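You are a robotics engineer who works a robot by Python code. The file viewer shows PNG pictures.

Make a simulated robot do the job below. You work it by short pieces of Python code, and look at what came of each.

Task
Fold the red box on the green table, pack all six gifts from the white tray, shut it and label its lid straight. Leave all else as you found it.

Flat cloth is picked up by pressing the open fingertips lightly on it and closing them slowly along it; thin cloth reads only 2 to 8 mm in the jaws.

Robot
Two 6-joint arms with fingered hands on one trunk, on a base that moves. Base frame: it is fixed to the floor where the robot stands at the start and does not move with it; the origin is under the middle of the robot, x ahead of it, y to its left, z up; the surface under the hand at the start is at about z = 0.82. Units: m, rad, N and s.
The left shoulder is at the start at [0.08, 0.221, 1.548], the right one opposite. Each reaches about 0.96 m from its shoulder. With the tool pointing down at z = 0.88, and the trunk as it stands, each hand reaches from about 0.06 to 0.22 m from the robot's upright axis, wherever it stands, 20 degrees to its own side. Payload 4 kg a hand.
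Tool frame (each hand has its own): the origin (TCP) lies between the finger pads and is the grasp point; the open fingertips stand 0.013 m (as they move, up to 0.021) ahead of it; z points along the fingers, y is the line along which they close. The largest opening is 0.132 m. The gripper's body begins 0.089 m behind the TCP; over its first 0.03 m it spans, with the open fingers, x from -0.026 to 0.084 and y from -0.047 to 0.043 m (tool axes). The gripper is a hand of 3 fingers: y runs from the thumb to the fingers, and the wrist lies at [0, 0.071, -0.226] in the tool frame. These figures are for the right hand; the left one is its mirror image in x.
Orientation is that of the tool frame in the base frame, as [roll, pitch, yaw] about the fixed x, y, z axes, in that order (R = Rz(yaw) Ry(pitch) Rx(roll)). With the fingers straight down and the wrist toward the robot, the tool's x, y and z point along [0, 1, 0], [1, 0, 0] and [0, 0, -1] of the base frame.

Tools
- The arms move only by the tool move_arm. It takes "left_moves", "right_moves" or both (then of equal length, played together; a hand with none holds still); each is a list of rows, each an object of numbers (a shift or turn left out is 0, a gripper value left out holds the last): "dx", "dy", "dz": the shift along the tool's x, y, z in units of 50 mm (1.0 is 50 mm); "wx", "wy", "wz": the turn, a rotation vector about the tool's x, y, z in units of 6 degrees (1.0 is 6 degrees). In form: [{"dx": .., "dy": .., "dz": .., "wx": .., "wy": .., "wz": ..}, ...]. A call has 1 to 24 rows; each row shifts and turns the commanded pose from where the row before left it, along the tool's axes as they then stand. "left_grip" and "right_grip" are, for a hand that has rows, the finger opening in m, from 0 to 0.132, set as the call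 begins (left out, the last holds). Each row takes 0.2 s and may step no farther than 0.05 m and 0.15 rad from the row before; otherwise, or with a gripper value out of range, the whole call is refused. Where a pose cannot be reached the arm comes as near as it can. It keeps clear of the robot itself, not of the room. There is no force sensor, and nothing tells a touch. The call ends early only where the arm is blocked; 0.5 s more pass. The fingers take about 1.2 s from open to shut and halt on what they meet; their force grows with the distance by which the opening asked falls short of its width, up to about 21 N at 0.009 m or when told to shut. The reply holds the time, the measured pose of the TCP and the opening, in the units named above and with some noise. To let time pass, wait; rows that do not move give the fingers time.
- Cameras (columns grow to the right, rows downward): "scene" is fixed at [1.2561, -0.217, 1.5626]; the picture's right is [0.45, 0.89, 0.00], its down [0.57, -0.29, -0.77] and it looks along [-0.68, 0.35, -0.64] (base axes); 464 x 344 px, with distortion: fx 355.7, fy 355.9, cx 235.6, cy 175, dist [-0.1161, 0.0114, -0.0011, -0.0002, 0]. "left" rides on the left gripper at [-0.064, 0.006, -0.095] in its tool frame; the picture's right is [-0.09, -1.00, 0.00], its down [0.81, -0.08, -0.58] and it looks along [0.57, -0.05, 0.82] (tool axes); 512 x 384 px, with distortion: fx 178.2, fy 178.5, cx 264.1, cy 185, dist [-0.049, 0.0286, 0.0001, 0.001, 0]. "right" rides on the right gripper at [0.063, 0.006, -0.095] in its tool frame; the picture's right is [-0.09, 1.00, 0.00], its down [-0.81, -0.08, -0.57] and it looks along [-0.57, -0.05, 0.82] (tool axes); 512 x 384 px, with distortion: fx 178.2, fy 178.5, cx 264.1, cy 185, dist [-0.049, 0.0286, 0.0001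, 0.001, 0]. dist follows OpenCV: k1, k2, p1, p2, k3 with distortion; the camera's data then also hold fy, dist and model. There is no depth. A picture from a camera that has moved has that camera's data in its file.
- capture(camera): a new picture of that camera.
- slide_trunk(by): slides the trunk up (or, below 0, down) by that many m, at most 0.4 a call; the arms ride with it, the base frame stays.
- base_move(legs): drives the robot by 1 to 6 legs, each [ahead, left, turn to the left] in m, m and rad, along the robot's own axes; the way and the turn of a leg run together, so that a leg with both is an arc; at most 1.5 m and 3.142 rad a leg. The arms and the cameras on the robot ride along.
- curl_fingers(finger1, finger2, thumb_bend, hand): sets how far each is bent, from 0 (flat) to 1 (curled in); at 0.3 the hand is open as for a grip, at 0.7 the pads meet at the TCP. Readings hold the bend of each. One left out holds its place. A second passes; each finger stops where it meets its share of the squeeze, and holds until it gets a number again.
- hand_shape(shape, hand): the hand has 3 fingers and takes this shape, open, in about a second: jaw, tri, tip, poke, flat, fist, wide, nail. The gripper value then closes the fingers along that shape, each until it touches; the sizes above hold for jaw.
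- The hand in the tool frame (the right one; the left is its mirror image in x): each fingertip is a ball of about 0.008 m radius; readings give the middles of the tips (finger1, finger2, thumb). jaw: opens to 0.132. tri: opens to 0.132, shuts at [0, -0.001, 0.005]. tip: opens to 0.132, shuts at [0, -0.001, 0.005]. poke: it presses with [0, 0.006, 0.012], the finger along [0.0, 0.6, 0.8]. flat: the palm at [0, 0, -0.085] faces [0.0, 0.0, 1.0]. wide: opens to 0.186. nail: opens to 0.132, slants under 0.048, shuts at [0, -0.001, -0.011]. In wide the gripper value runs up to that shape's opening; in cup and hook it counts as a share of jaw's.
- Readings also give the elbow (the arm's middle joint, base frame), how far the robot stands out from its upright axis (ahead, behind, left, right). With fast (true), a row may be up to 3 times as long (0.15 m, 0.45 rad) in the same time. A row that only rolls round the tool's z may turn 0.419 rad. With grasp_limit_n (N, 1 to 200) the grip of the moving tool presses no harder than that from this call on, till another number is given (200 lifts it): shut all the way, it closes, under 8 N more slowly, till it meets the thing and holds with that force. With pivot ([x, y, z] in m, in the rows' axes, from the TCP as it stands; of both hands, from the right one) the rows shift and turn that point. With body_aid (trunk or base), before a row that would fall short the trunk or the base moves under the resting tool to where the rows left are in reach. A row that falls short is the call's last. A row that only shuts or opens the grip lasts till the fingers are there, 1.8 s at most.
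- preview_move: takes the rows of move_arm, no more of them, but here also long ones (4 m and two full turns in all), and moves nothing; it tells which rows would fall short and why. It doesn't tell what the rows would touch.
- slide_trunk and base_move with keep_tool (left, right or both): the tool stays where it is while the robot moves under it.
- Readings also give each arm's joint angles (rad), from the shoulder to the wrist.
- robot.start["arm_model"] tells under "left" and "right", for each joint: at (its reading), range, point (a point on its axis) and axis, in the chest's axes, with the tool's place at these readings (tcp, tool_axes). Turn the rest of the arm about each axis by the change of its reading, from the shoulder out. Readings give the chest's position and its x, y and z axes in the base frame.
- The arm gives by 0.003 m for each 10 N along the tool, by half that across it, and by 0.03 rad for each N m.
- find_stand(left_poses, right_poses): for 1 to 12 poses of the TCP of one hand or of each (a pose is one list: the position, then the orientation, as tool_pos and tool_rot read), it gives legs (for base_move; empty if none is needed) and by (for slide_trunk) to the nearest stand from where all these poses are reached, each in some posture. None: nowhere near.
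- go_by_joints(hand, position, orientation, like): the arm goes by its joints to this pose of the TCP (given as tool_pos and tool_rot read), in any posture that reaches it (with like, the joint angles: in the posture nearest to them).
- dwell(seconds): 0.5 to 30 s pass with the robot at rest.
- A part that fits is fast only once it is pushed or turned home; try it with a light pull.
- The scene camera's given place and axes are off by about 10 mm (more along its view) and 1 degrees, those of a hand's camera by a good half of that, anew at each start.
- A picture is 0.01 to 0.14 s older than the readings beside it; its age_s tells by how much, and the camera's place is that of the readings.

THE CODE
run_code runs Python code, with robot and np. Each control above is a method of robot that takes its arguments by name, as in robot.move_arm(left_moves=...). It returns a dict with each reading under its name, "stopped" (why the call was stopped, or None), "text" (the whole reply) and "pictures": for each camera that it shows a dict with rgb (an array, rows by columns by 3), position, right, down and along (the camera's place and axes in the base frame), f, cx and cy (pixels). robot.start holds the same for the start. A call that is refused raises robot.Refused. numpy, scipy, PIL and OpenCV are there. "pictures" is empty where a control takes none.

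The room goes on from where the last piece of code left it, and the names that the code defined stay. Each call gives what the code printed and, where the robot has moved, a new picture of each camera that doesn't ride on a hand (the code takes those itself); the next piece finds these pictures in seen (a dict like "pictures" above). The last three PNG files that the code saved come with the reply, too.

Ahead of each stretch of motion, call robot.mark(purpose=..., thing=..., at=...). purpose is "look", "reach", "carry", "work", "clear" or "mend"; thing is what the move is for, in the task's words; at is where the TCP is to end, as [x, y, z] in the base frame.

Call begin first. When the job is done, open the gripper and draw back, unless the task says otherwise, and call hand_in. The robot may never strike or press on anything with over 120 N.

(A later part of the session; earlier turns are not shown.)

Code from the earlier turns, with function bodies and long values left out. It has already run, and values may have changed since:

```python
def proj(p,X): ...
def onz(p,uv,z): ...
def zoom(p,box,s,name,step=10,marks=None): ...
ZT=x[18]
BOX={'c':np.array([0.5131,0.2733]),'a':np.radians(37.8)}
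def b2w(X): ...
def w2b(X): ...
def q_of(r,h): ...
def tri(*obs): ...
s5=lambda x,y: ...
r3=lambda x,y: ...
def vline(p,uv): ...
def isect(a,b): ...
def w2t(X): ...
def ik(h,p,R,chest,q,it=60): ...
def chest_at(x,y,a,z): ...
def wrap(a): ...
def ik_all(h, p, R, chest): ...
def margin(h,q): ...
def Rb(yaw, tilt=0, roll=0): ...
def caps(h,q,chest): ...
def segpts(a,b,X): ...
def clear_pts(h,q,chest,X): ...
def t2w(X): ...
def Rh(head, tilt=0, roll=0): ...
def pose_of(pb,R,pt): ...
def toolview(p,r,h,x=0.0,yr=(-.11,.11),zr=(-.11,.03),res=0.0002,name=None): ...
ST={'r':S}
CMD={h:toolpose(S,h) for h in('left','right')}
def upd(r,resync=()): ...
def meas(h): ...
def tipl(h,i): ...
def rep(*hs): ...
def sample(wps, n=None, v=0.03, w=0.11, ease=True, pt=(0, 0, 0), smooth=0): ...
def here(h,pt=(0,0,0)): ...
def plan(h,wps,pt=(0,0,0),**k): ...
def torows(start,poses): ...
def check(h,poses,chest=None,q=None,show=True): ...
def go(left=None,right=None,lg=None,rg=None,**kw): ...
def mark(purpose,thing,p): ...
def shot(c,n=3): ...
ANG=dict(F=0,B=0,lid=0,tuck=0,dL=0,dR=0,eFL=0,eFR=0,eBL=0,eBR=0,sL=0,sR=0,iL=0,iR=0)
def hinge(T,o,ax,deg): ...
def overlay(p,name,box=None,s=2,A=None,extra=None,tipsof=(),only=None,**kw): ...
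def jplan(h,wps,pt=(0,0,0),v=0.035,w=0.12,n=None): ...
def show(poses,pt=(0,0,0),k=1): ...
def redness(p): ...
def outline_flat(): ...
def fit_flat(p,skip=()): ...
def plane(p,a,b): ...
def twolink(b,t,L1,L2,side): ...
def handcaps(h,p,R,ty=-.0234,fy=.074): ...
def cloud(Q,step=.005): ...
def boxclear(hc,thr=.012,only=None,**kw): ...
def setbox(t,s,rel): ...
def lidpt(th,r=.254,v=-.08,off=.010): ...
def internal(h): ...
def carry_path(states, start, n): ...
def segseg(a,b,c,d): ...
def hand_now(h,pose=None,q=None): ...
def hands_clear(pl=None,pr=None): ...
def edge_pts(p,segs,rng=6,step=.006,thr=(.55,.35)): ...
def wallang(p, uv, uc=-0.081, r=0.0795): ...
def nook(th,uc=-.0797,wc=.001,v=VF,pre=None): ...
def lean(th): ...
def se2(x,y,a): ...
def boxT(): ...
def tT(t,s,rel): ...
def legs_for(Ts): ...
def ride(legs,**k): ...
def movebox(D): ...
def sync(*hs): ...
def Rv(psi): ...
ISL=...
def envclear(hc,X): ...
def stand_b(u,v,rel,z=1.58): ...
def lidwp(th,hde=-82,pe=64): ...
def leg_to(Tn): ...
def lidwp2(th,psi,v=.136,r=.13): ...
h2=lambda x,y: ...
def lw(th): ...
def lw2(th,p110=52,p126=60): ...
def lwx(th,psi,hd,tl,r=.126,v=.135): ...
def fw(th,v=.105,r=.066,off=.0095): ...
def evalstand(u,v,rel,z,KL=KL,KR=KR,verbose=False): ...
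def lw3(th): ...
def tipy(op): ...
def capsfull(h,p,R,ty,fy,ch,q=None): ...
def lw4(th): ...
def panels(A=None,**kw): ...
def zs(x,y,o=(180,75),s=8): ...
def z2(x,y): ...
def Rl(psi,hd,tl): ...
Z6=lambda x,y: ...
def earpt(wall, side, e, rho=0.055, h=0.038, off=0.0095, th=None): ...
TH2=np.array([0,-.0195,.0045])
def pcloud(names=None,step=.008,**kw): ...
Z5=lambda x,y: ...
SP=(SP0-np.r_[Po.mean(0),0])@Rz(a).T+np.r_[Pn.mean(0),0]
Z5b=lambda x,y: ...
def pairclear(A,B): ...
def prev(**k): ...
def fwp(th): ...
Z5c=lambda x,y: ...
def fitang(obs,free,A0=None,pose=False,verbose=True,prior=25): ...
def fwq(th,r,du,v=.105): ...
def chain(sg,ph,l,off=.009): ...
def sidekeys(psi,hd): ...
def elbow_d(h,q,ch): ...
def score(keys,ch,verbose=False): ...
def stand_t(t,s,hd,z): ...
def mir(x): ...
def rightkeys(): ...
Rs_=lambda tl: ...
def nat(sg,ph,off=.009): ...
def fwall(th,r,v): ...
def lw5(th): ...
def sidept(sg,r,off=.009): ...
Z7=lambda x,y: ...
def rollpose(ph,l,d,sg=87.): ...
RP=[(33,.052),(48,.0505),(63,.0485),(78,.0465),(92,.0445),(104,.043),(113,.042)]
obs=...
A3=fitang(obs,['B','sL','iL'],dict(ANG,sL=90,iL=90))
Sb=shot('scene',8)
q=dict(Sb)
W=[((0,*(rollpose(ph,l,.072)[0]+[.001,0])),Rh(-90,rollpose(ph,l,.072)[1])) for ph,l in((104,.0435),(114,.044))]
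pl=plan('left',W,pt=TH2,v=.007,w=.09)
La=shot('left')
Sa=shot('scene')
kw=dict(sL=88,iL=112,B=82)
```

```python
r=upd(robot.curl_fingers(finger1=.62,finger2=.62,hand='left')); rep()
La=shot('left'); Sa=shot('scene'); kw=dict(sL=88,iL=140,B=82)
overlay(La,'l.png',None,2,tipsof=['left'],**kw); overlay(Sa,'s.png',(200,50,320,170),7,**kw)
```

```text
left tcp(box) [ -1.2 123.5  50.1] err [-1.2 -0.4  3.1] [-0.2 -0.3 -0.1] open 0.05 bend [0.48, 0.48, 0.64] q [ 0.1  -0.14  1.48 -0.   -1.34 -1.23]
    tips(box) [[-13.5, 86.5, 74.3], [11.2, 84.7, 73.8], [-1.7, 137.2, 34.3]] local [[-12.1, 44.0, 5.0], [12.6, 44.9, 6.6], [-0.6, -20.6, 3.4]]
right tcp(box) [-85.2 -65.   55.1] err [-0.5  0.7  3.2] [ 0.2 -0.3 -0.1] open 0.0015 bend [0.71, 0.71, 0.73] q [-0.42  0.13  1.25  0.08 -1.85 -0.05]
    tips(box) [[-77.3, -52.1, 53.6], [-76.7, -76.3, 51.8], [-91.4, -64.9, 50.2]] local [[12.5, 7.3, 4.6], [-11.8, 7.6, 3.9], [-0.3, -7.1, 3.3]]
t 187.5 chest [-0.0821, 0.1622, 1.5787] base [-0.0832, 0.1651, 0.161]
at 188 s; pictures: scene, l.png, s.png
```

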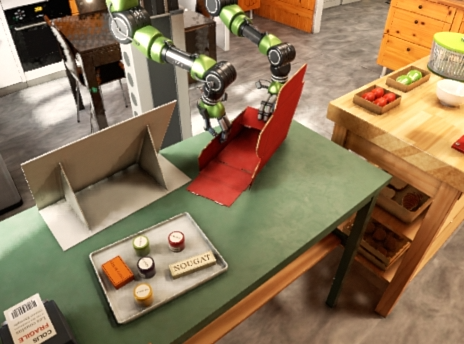

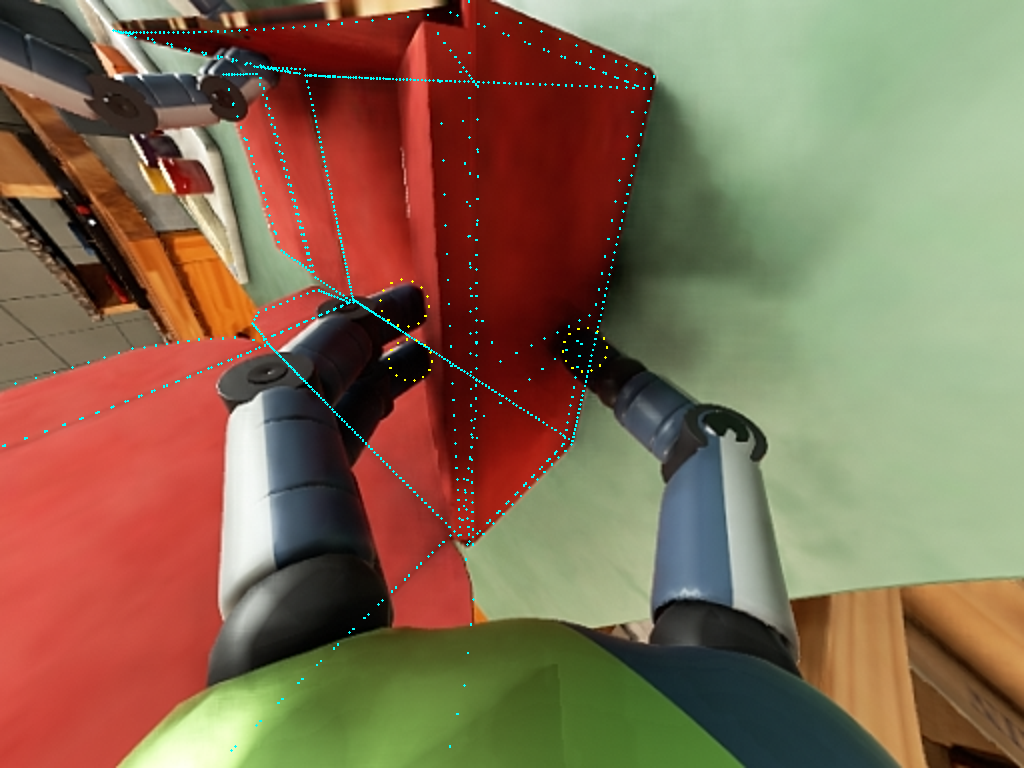

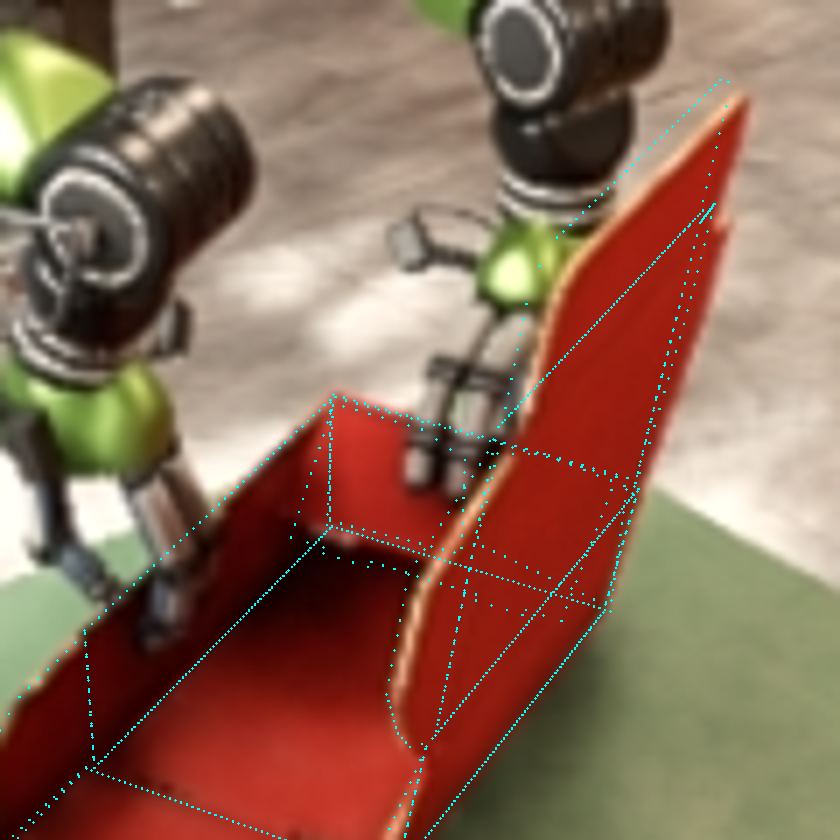

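```python
r=upd(robot.dwell(seconds=1.0)); rep('left')
La=shot('left'); Sa=shot('scene'); kw=dict(sL=87,iL=118,B=80.3)
overlay(La,'l.png',None,2,tipsof=['left'],**kw); overlay(Sa,'s.png',(200,50,320,170),7,**kw)
```

```text
left tcp(box) [ -1.2 123.7  50.1] err [-1.2 -0.2  3.1] [-0.2 -0.3 -0.1] open 0.0498 bend [0.48, 0.48, 0.64] q [ 0.1  -0.14  1.48 -0.01 -1.34 -1.23]
    tips(box) [[-13.5, 86.7, 74.3], [11.2, 84.9, 73.8], [-1.7, 137.4, 34.3]] local [[-12.1, 44.0, 5.0], [12.6, 44.9, 6.6], [-0.6, -20.6, 3.4]]
t 188.5 chest [-0.0834, 0.1618, 1.5788] base [-0.0832, 0.1651, 0.161]
at 189 s; pictures: scene, l.png, s.png
```

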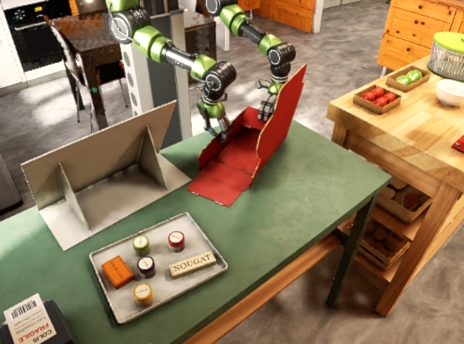

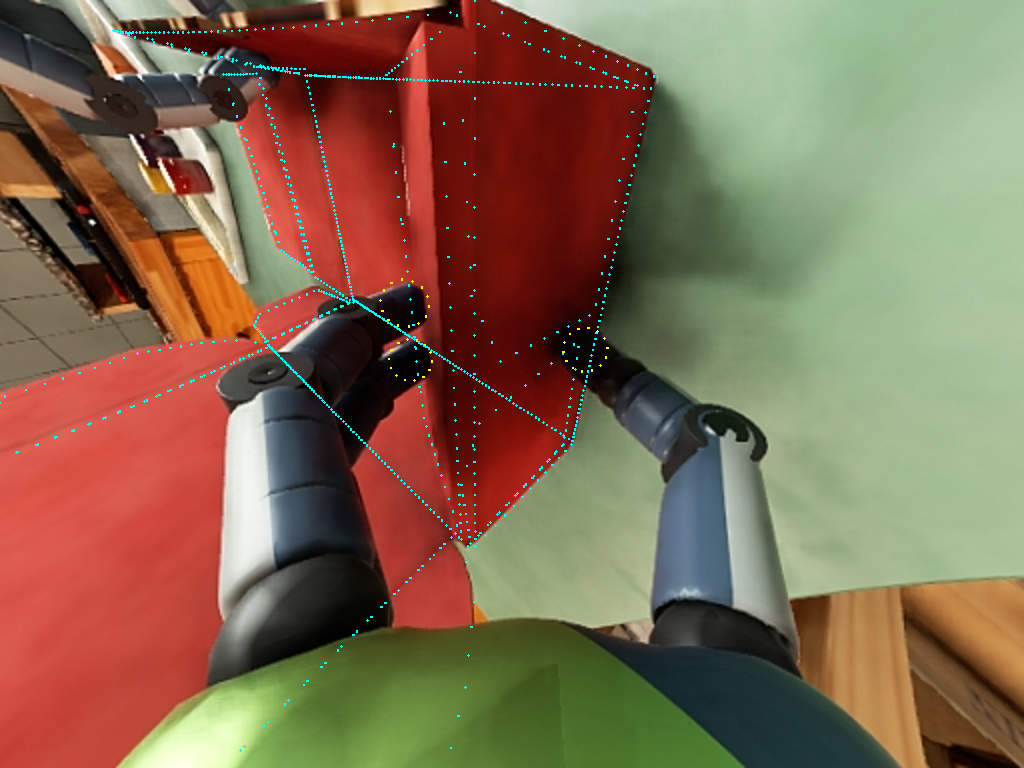

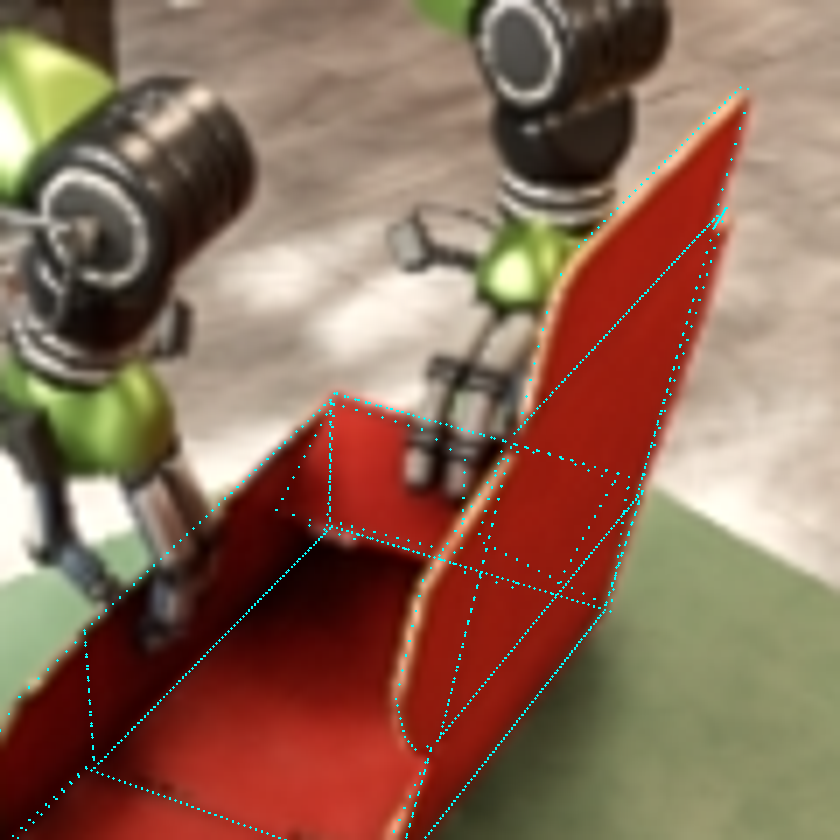

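```python
print(ST['r']['text'][:1500])
import linecache
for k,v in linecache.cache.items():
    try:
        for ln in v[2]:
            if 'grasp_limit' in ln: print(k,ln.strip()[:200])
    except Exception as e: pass
La=shot('left',6); q=dict(La); q['rgb']=(255*(La['rgb']/255.)**.6).astype(np.uint8)
zoom(q,(170,0,290,80),8,'l1.png'); zoom(q,(180,190,300,300),8,'l2.png')
```

```text
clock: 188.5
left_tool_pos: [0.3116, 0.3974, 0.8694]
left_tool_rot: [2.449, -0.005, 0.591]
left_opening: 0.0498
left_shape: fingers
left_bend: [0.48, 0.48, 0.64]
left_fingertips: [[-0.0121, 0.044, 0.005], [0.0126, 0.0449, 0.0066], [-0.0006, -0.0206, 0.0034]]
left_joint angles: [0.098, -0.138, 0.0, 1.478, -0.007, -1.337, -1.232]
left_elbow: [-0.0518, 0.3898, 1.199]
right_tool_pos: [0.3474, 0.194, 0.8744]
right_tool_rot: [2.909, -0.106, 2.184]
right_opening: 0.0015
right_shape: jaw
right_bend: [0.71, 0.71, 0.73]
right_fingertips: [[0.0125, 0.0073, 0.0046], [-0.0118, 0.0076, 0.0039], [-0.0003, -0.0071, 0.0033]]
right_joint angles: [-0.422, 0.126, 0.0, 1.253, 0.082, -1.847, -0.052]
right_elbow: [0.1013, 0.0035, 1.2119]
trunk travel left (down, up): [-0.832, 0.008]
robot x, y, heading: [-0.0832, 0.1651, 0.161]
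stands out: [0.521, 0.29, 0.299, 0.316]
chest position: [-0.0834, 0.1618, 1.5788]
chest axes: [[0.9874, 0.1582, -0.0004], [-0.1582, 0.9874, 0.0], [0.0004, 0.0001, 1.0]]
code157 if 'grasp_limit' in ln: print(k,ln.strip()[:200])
at 189 s; pictures: l1.png, l2.png
```

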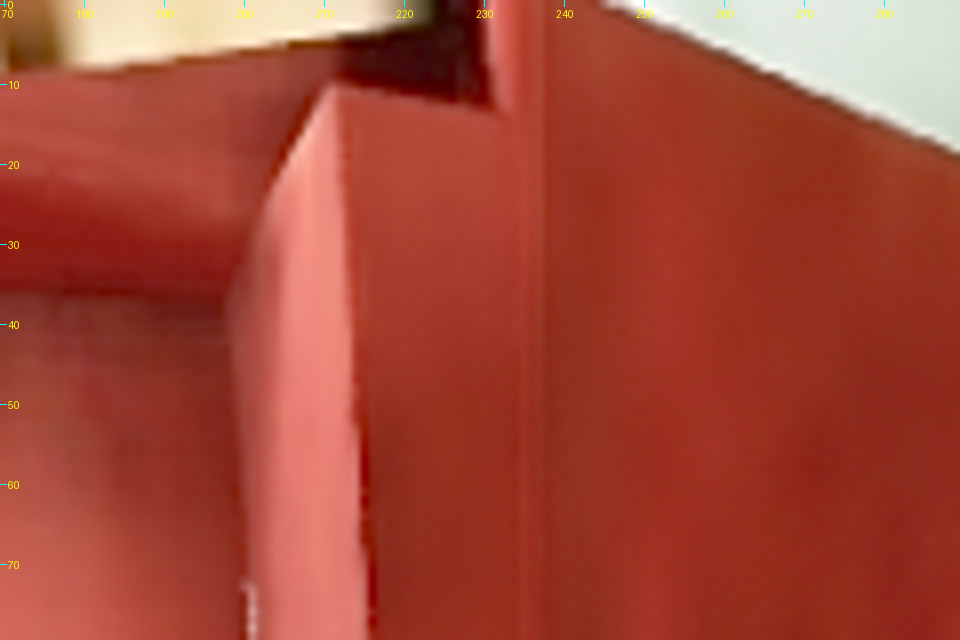

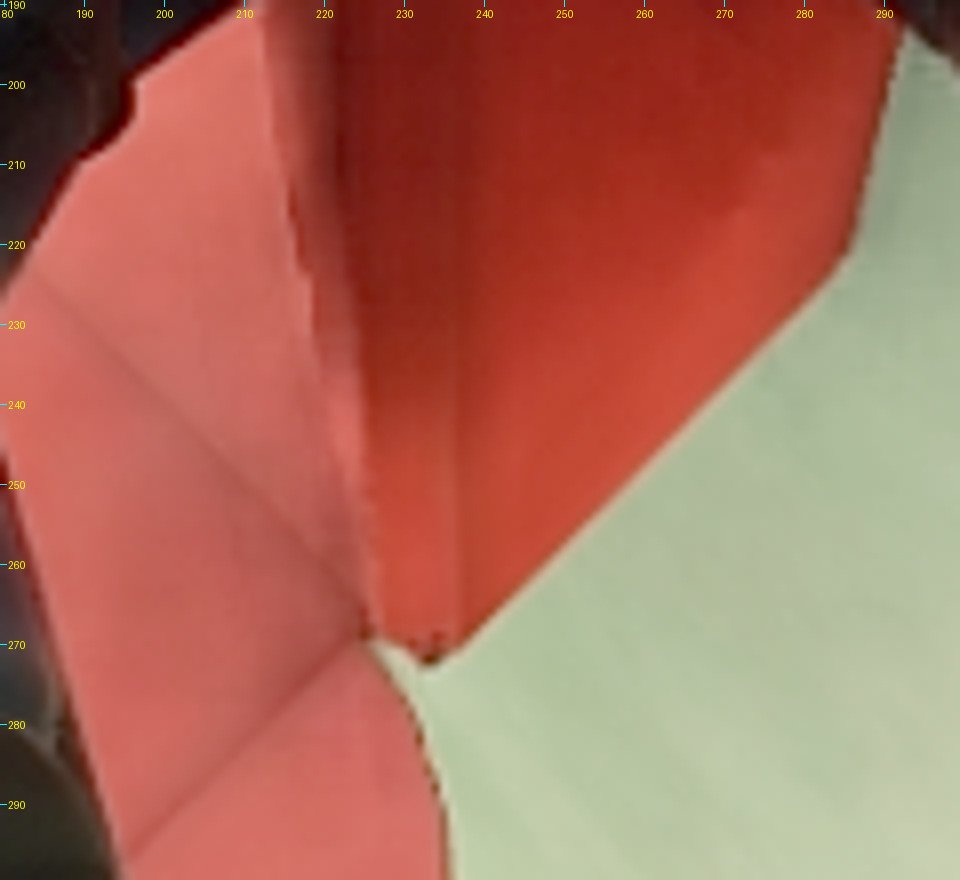

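```python
ANG.update(B=80.3,sL=87,iL=119,F=88.5)
states=[(.437,.252,17),(.432,.275,-6),(.42,.29,-34)]
n=16
pl=carry_path(states,CMD['left'],n); pr=carry_path(states,CMD['right'],n)
check('left',pl); check('right',pr); prev(left=pl,right=pr); hands_clear(pl,pr)
print([envclear(hand_now('left',x),ISL)[0] for x in pl])
BZ=dict(BOX); X0=pcloud(('iR','sR','eFR','eBR','dR'),.008); p0,R0_=CMD['right']
from scipy.spatial import cKDTree
kd=cKDTree(SP); out=[]
for p,R in pr:
    X=(X0-p0)@(R@R0_.T).T+p; out.append(round(float(kd.query(X)[0].min()),3))
print(out, 'plate corner now',w2t(onz(Sa,[zs(158,651,(160,50),5)],ZT+.003)[0]), 'SP nearest',w2t(SP[np.argmax((SP[:,2]<ZT+.01)*(w2t(SP)[:,0]+w2t(SP)[:,1]))]))
```

```text
left 16 rows: ik err 0.0000 margin 0.62 max step 0.10 stand clear 0.379 (row 0) min|q6| 1.13 end q [ 0.22  0.48  0.66 -0.01 -1.13 -2.32]
right 16 rows: ik err 0.0000 margin 0.17 max step 0.11 stand clear 0.074 (row 0) min|q6| 1.38 end q [-0.86  0.17  1.18  0.49 -1.38  1.24]
every row is in reach
left 
hands clear (0.097, 15, 'fore', 'wrist')
[0.147, 0.139, 0.129, 0.119, 0.11, 0.095, 0.08, 0.067, 0.056, 0.043, 0.035, 0.032, 0.035, 0.039, 0.044, 0.047]
[0.058, 0.064, 0.073, 0.082, 0.093, 0.1, 0.108, 0.102, 0.087, 0.078, 0.078, 0.083, 0.09, 0.088, 0.086, 0.086] plate corner now [ 0.4481 -0.0578  0.8223] SP nearest [ 0.4417 -0.1412  0.823 ]
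at 189 s; pictures: scene
```

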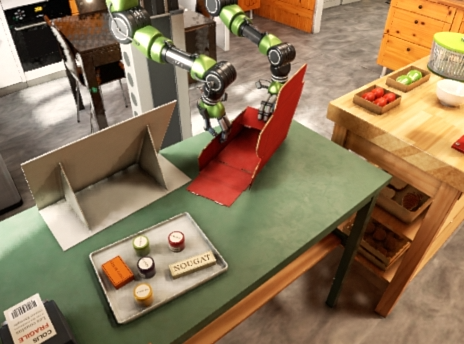

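```python
zoom(Sa,(10,90,210,260),5,'s.png')
PL=onz(Sa,[Z5(895,456),Z5(265,808),Z5(140,604),Z5(738,305)],ZT+.003); print(w2t(PL))
PLATE=cloud(PL,.006); SP=np.vstack([SP,PLATE[::3]]); SPs=SP[::3]
kd=cKDTree(PLATE); out=[]
for p,R in [CMD['right']]+pr:
    X=(X0-p0)@(R@R0_.T).T+p; out.append(round(float(kd.query(X)[0].min()),3))
print(out); print([envclear(hand_now('left',x),ISL) for x in pl[10:13]])
zoom(Sa,(10,90,210,260),5,'s.png',marks=proj(Sa,np.vstack([PL,SP[::60]])))
```

```text
[[ 0.4469 -0.0668  0.8223]
 [ 0.467  -0.4804  0.8223]
 [ 0.2722 -0.4882  0.8223]
 [ 0.2457 -0.0624  0.8223]]
[0.007, 0.006, 0.006, 0.007, 0.005, 0.005, 0.012, 0.021, 0.031, 0.033, 0.033, 0.033, 0.046, 0.053, 0.06, 0.068, 0.072]
[(0.035, 'palm'), (0.032, 'palm'), (0.035, 'palm')]
at 189 s; pictures: s.png
```

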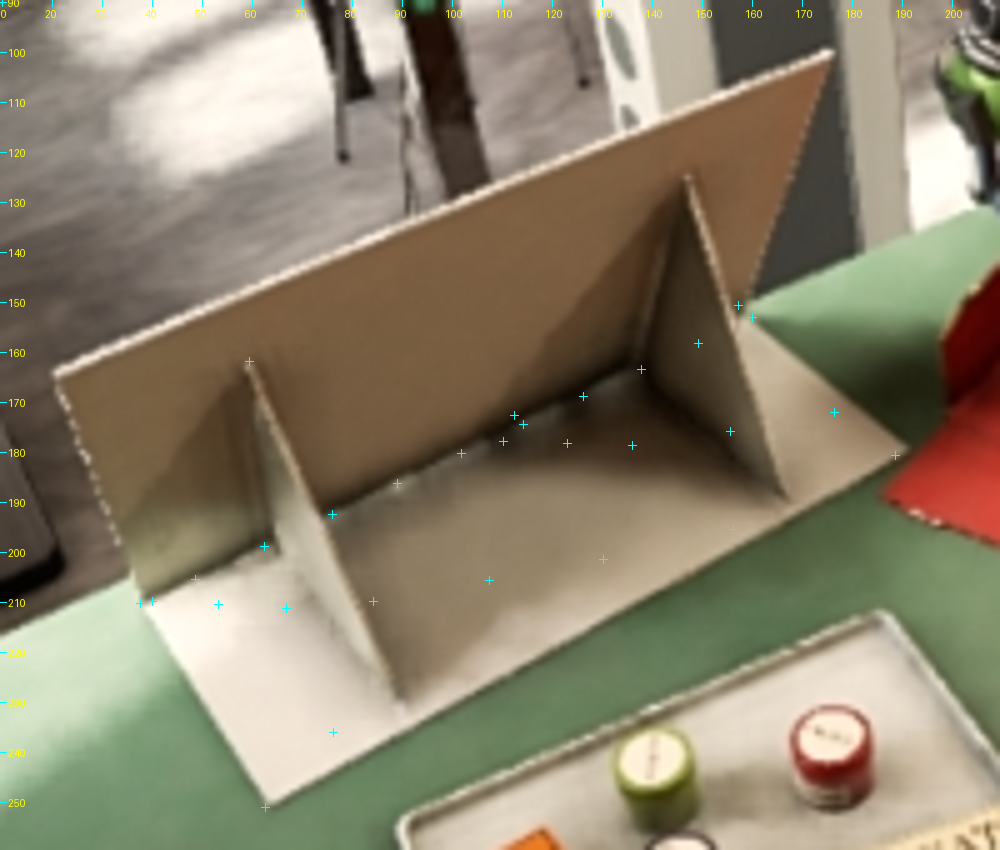

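```python
PL[0]=t2w([.448,-.057,ZT+.003]); PLATE=cloud(PL,.005); kd=cKDTree(PLATE)
states=[(.44,.256,20.5),(.434,.276,0),(.42,.288,-34)]
pl=carry_path(states,CMD['left'],17); pr=carry_path(states,CMD['right'],17); out=[]
for p,R in [CMD['right']]+pr:
    X=(X0-p0)@(R@R0_.T).T+p; out.append(round(float(kd.query(X)[0].min()),3))
print(out); print(min(envclear(hand_now('left',x),ISL) for x in pl)); prev(left=pl,right=pr)
mark('carry','red box, away from the stand',pr[-1][0])
r=go(left=pl,right=pr); setbox(*states[-1]); rep()
La=shot('left'); Sa=shot('scene'); Ra=shot('right')
overlay(La,'l.png',None,2,tipsof=['left']); overlay(Ra,'r.png',None,2); overlay(Sa,'s.png',(170,30,370,210),5)
```

```text
[0.005, 0.006, 0.009, 0.014, 0.018, 0.021, 0.017, 0.02, 0.028, 0.036, 0.04, 0.037, 0.036, 0.042, 0.047, 0.054, 0.062, 0.066]
(0.031, 'palm')
every row is in reach
left 
left tcp(box) [  0.1 123.   49.8] err [ 0.1 -0.9  2.8] [-0.1 -0.1  0.1] open 0.0469 bend [0.5, 0.51, 0.64] q [ 0.22  0.44  0.74 -0.   -1.17 -2.31]
    tips(box) [[-11.9, 88.5, 70.2], [12.3, 88.0, 70.2], [0.4, 135.6, 32.4]] local [[-12.1, 39.6, 6.2], [12.1, 40.0, 6.6], [0.3, -20.8, 5.4]]
right tcp(box) [-84.8 -65.1  55.3] err [-0.1  0.6  3.4] [-0.2 -0.1 -0.1] open 0.0011 bend [0.71, 0.71, 0.71] q [-0.87  0.15  1.22  0.48 -1.4   1.26]
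    tips(box) [[-77.2, -53.1, 53.5], [-76.2, -76.4, 52.1], [-92.1, -64.4, 51.3]] local [[11.6, 6.9, 4.7], [-11.8, 7.6, 3.9], [0.4, -8.1, 2.3]]
t 192.5 chest [-0.0811, 0.1634, 1.5789] base [-0.0832, 0.1651, 0.161]
at 192 s; pictures: scene, l.png, r.png, s.png
```

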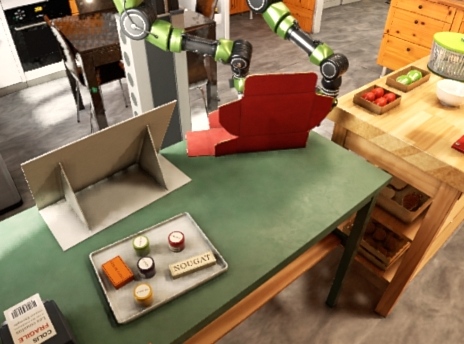

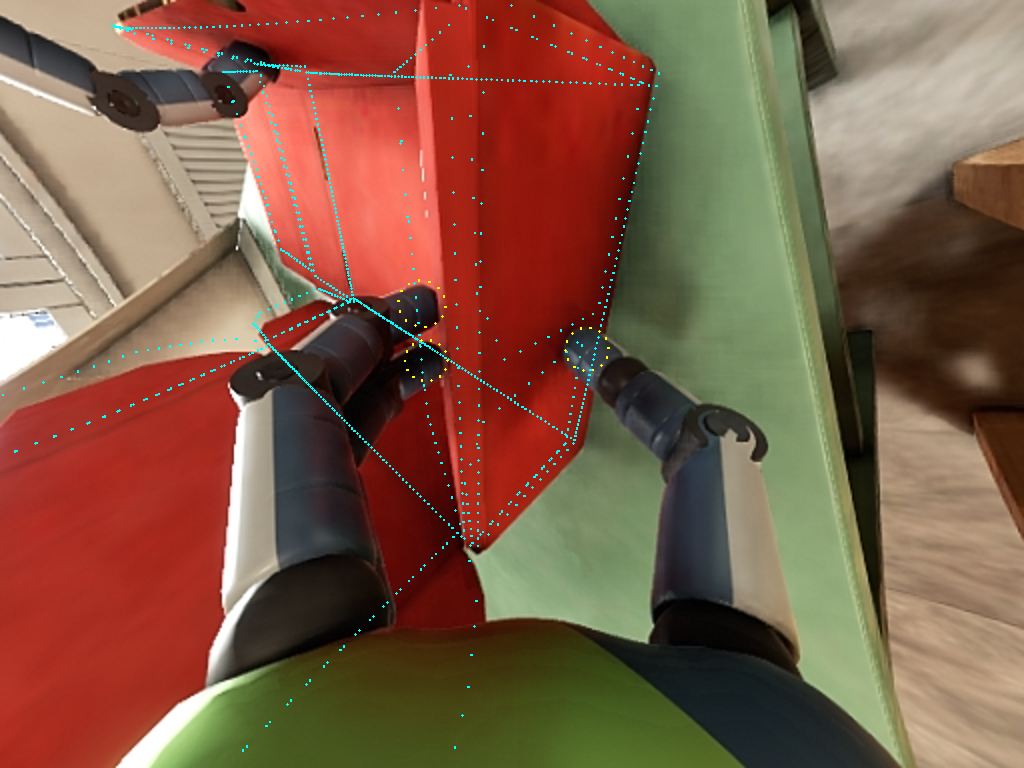

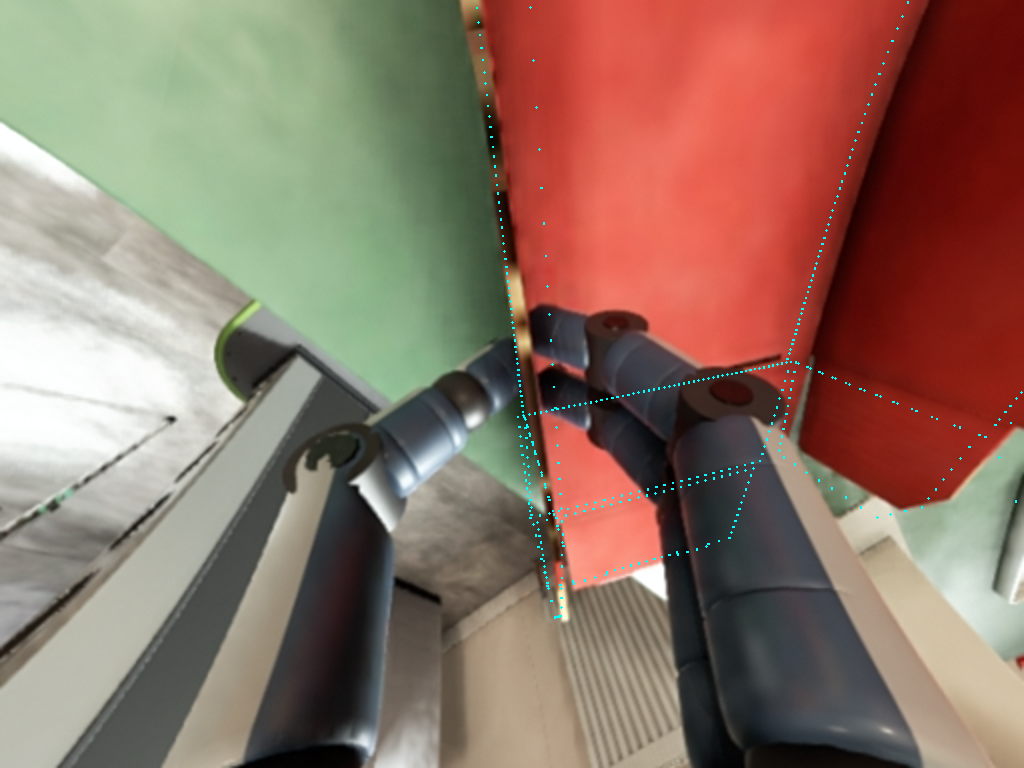

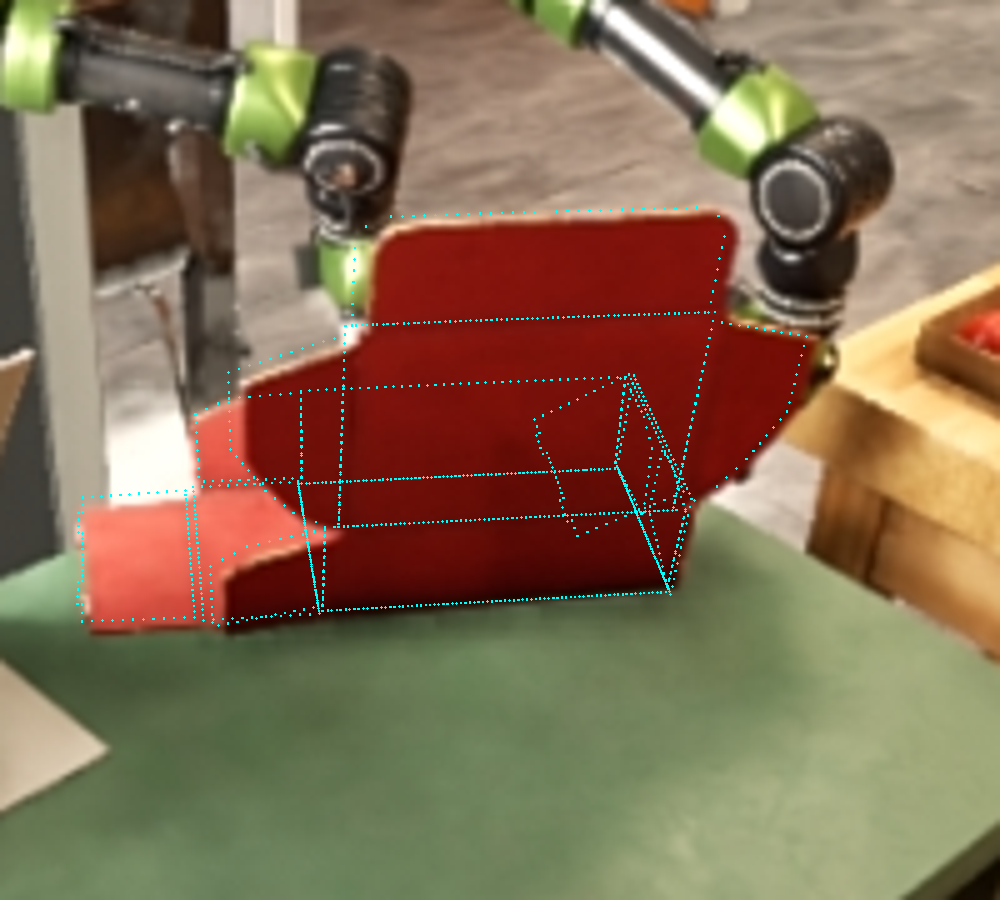

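```python
import inspect
La,Ra,Sa=shot('left'),shot('right'),shot('scene')
overlay(La,'a.png',s=2,tipsof=('left','right')); overlay(Ra,'b.png',s=2,tipsof=('left','right')); overlay(Sa,'c.png',box=(150,20,400,220),s=4)
rep()
```

```text
left tcp(box) [  0.1 123.   49.8] err [ 0.1 -0.9  2.8] [-0.1 -0.1  0.1] open 0.0469 bend [0.5, 0.51, 0.64] q [ 0.22  0.44  0.74 -0.   -1.17 -2.31]
    tips(box) [[-11.9, 88.5, 70.2], [12.3, 88.0, 70.2], [0.4, 135.6, 32.4]] local [[-12.1, 39.6, 6.2], [12.1, 40.0, 6.6], [0.3, -20.8, 5.4]]
right tcp(box) [-84.8 -65.1  55.3] err [-0.1  0.6  3.4] [-0.2 -0.1 -0.1] open 0.0011 bend [0.71, 0.71, 0.71] q [-0.87  0.15  1.22  0.48 -1.4   1.26]
    tips(box) [[-77.2, -53.1, 53.5], [-76.2, -76.4, 52.1], [-92.1, -64.4, 51.3]] local [[11.6, 6.9, 4.7], [-11.8, 7.6, 3.9], [0.4, -8.1, 2.3]]
t 192.5 chest [-0.0811, 0.1634, 1.5789] base [-0.0832, 0.1651, 0.161]
at 192 s; pictures: a.png, b.png, c.png
```

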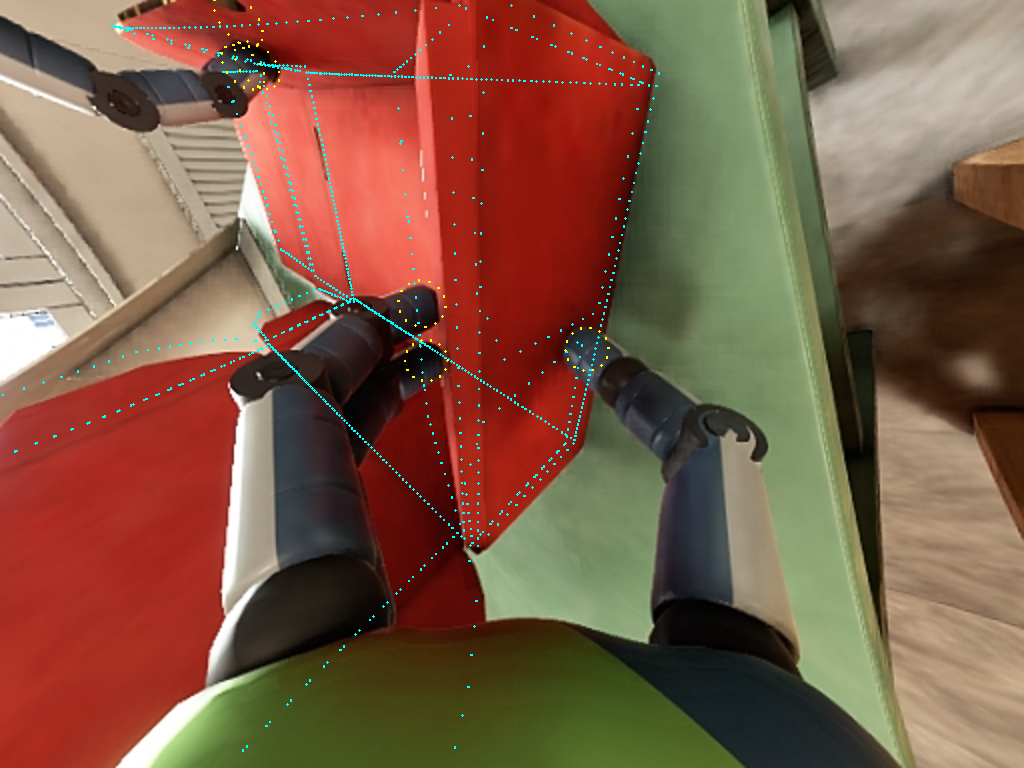

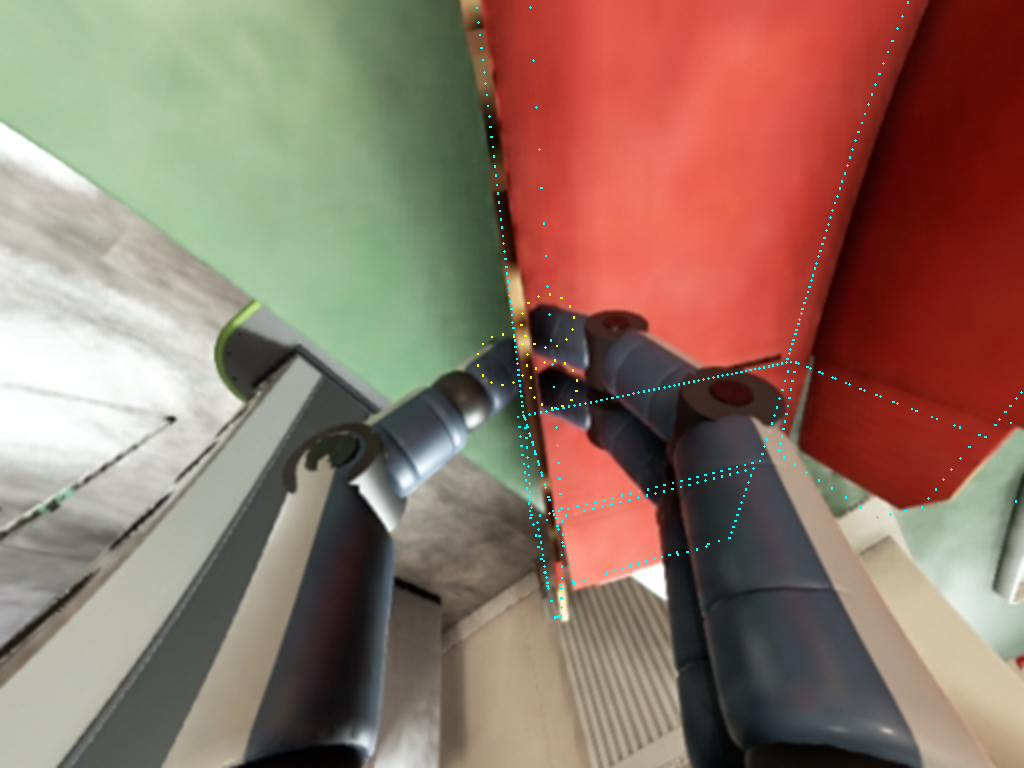

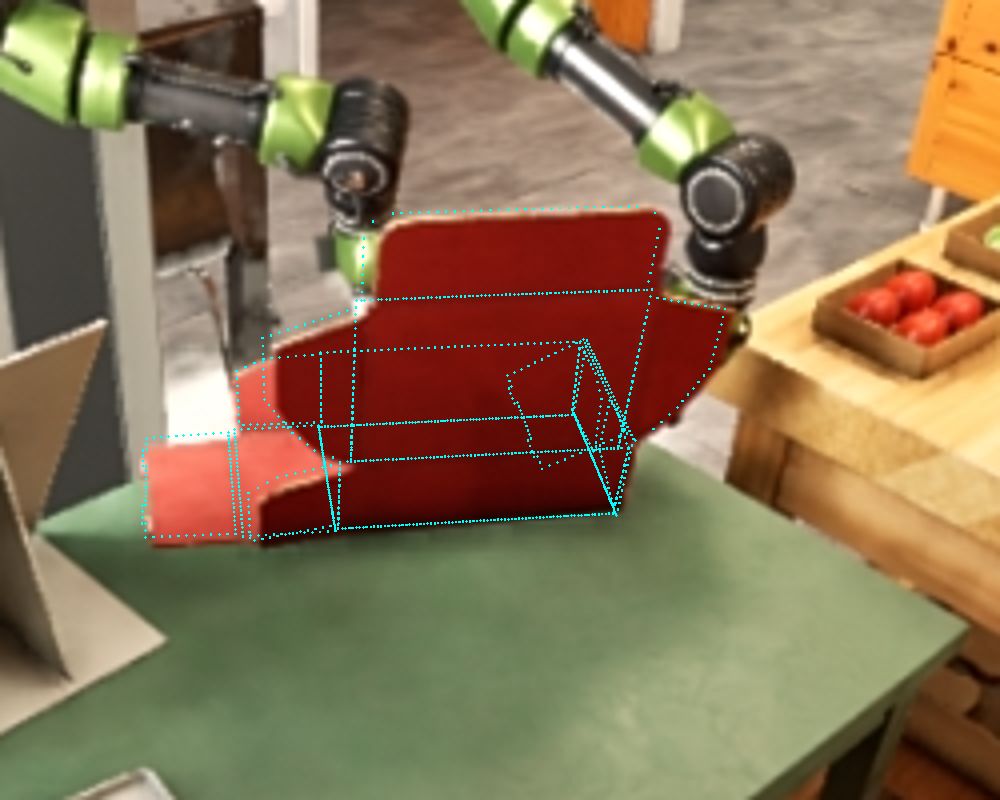

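```python
zoom(La,(40,0,360,300),3,'a.png',step=20); zoom(Ra,(230,120,512,330),4,'b.png',step=20); zoom(Sa,(175,60,355,170),6,'c.png')
```

```text
at 192 s; pictures: a.png, b.png, c.png
```

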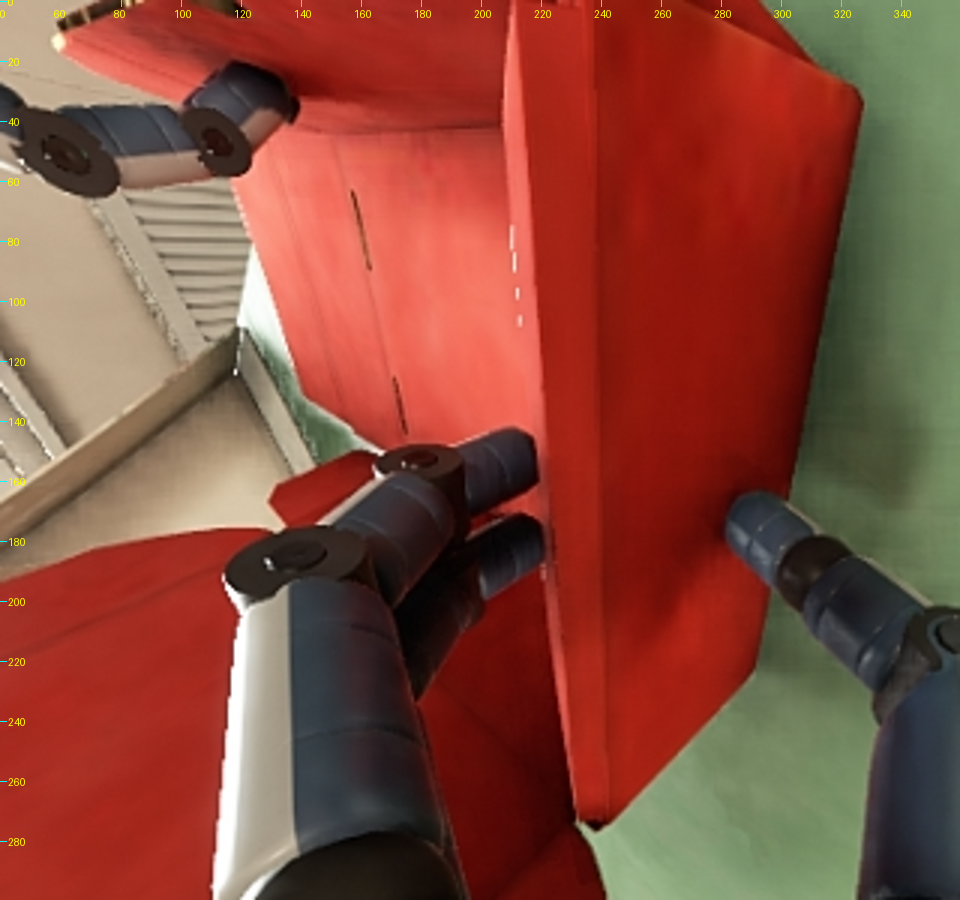

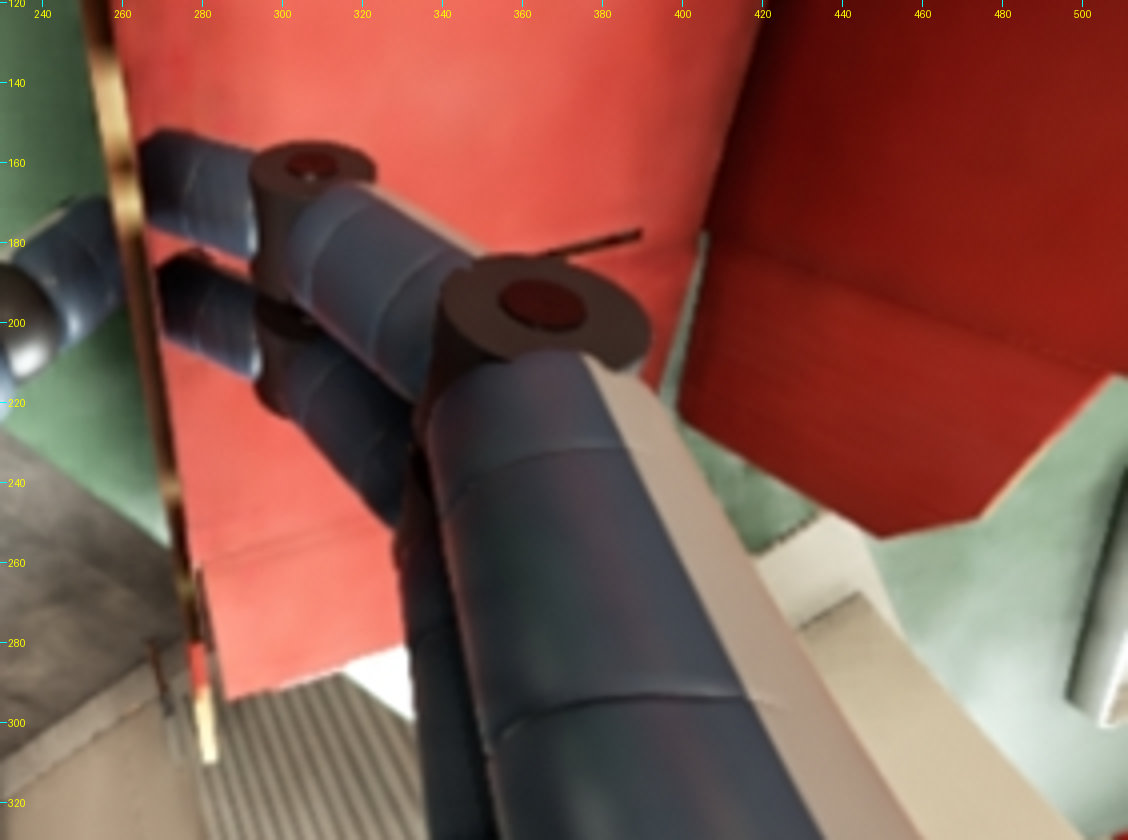

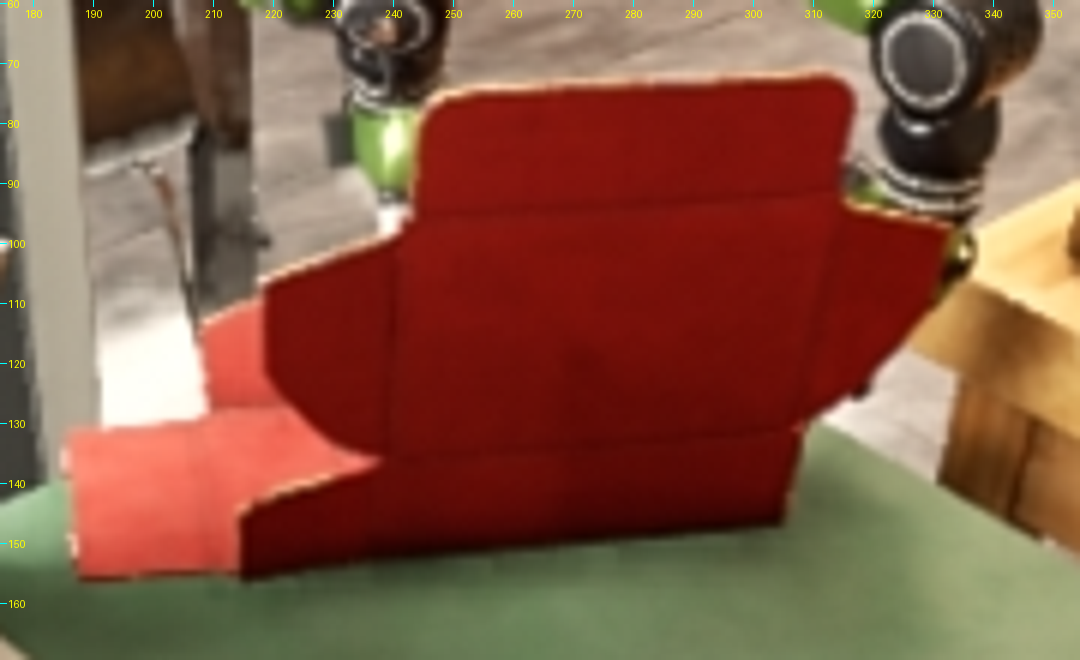

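```python
zl=lambda x,y: zs(x,y,(40,0),3); zr=lambda x,y: zs(x,y,(230,120),4); zc=lambda x,y: zs(x,y,(175,60),6)
obs=[(La,'sL',0,zl(860,93)),(La,'sL',3,zl(755,673)),(La,'sL',2,zl(612,824)),(La,'eFR',3,zl(57,42)),(La,'iR',10,zl(305,400)),
 (La,None,(-.0585,-.119,.001),zl(353,190)),(La,None,(-.0295,-.119,.001),zl(370,270)),(La,None,(.0295,-.119,.001),zl(396,377)),(La,None,(.0585,-.119,.001),zl(406,435)),(La,'eBR',3,zl(268,502)),
 (Ra,None,(.0585,-.119,.001),zr(642,233)),(Ra,'eBR',3,zr(880,538)),(Ra,'eBR',4,zr(982,517)),(Ra,'eBR',5,zr(1112,374)),(Ra,'iR',1,zr(228,698)),(Ra,'eFR',3,zr(210,763)),
 (Sa,'iR',1,zc(69,430)),(Sa,'iR',10,zc(78,581)),(Sa,'eBR',3,zc(240,513)),(Sa,'eFR',3,zc(200,325)),(Sa,'dR',5,zc(261,281)),(Sa,'dL',5,zc(952,224)),(Sa,'B',3,zc(783,523))]
A=fitang(obs,['F','B','lid','eFR','eBR','sL','dL','dR'],pose=True); ANG.update(A)
overlay(La,'a.png',s=2,tipsof=('left','right')); overlay(Ra,'b.png',s=2,tipsof=('left','right')); overlay(Sa,'c.png',box=(150,20,400,220),s=4); rep()
```

```text
{'F': (93.8, 3.1), 'B': (80.0, 1.5), 'lid': (0.8, 8.3), 'eFR': (-15.6, 2.5), 'eBR': (-9.0, 1.2), 'sL': (87.1, 1.1), 'dL': (9.2, 12.5), 'dR': (0.2, 14.7)} pose [4.7 1.  2.6] 
 res [0.8 1.4 3.3 1.5 0.8 1.3 1.6 1.6 1.  3.2 2.  1.5 0.5 0.9 1.2 0.9 0.7 0.7 1.1 3.  0.2 0.  1.8] cam [-2.   1.2  3.3  2.1 -2.7  0.8 -0.1  1.4  0.6]
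box t,s,rel [0.4245 0.2862] -31.4
left tcp(box) [  0.9 122.   49.8] err [ 0.1 -0.9  2.8] [-0.1 -0.1  0.1] open 0.0469 bend [0.5, 0.51, 0.64] q [ 0.22  0.44  0.74 -0.   -1.17 -2.31]
    tips(box) [[-12.7, 88.1, 70.2], [11.5, 86.5, 70.2], [1.8, 134.6, 32.4]] local [[-12.1, 39.6, 6.2], [12.1, 40.0, 6.6], [0.3, -20.8, 5.4]]
right tcp(box) [-92.4 -62.   55.3] err [-0.   0.6  3.4] [-0.2 -0.1 -0.1] open 0.0011 bend [0.71, 0.71, 0.71] q [-0.87  0.15  1.22  0.48 -1.4   1.26]
    tips(box) [[-84.3, -50.3, 53.5], [-84.4, -73.7, 52.1], [-99.7, -61.0, 51.3]] local [[11.6, 6.9, 4.7], [-11.8, 7.6, 3.9], [0.4, -8.1, 2.3]]
t 192.5 chest [-0.0811, 0.1634, 1.5789] base [-0.0832, 0.1651, 0.161]
at 192 s; pictures: a.png, b.png, c.png
```

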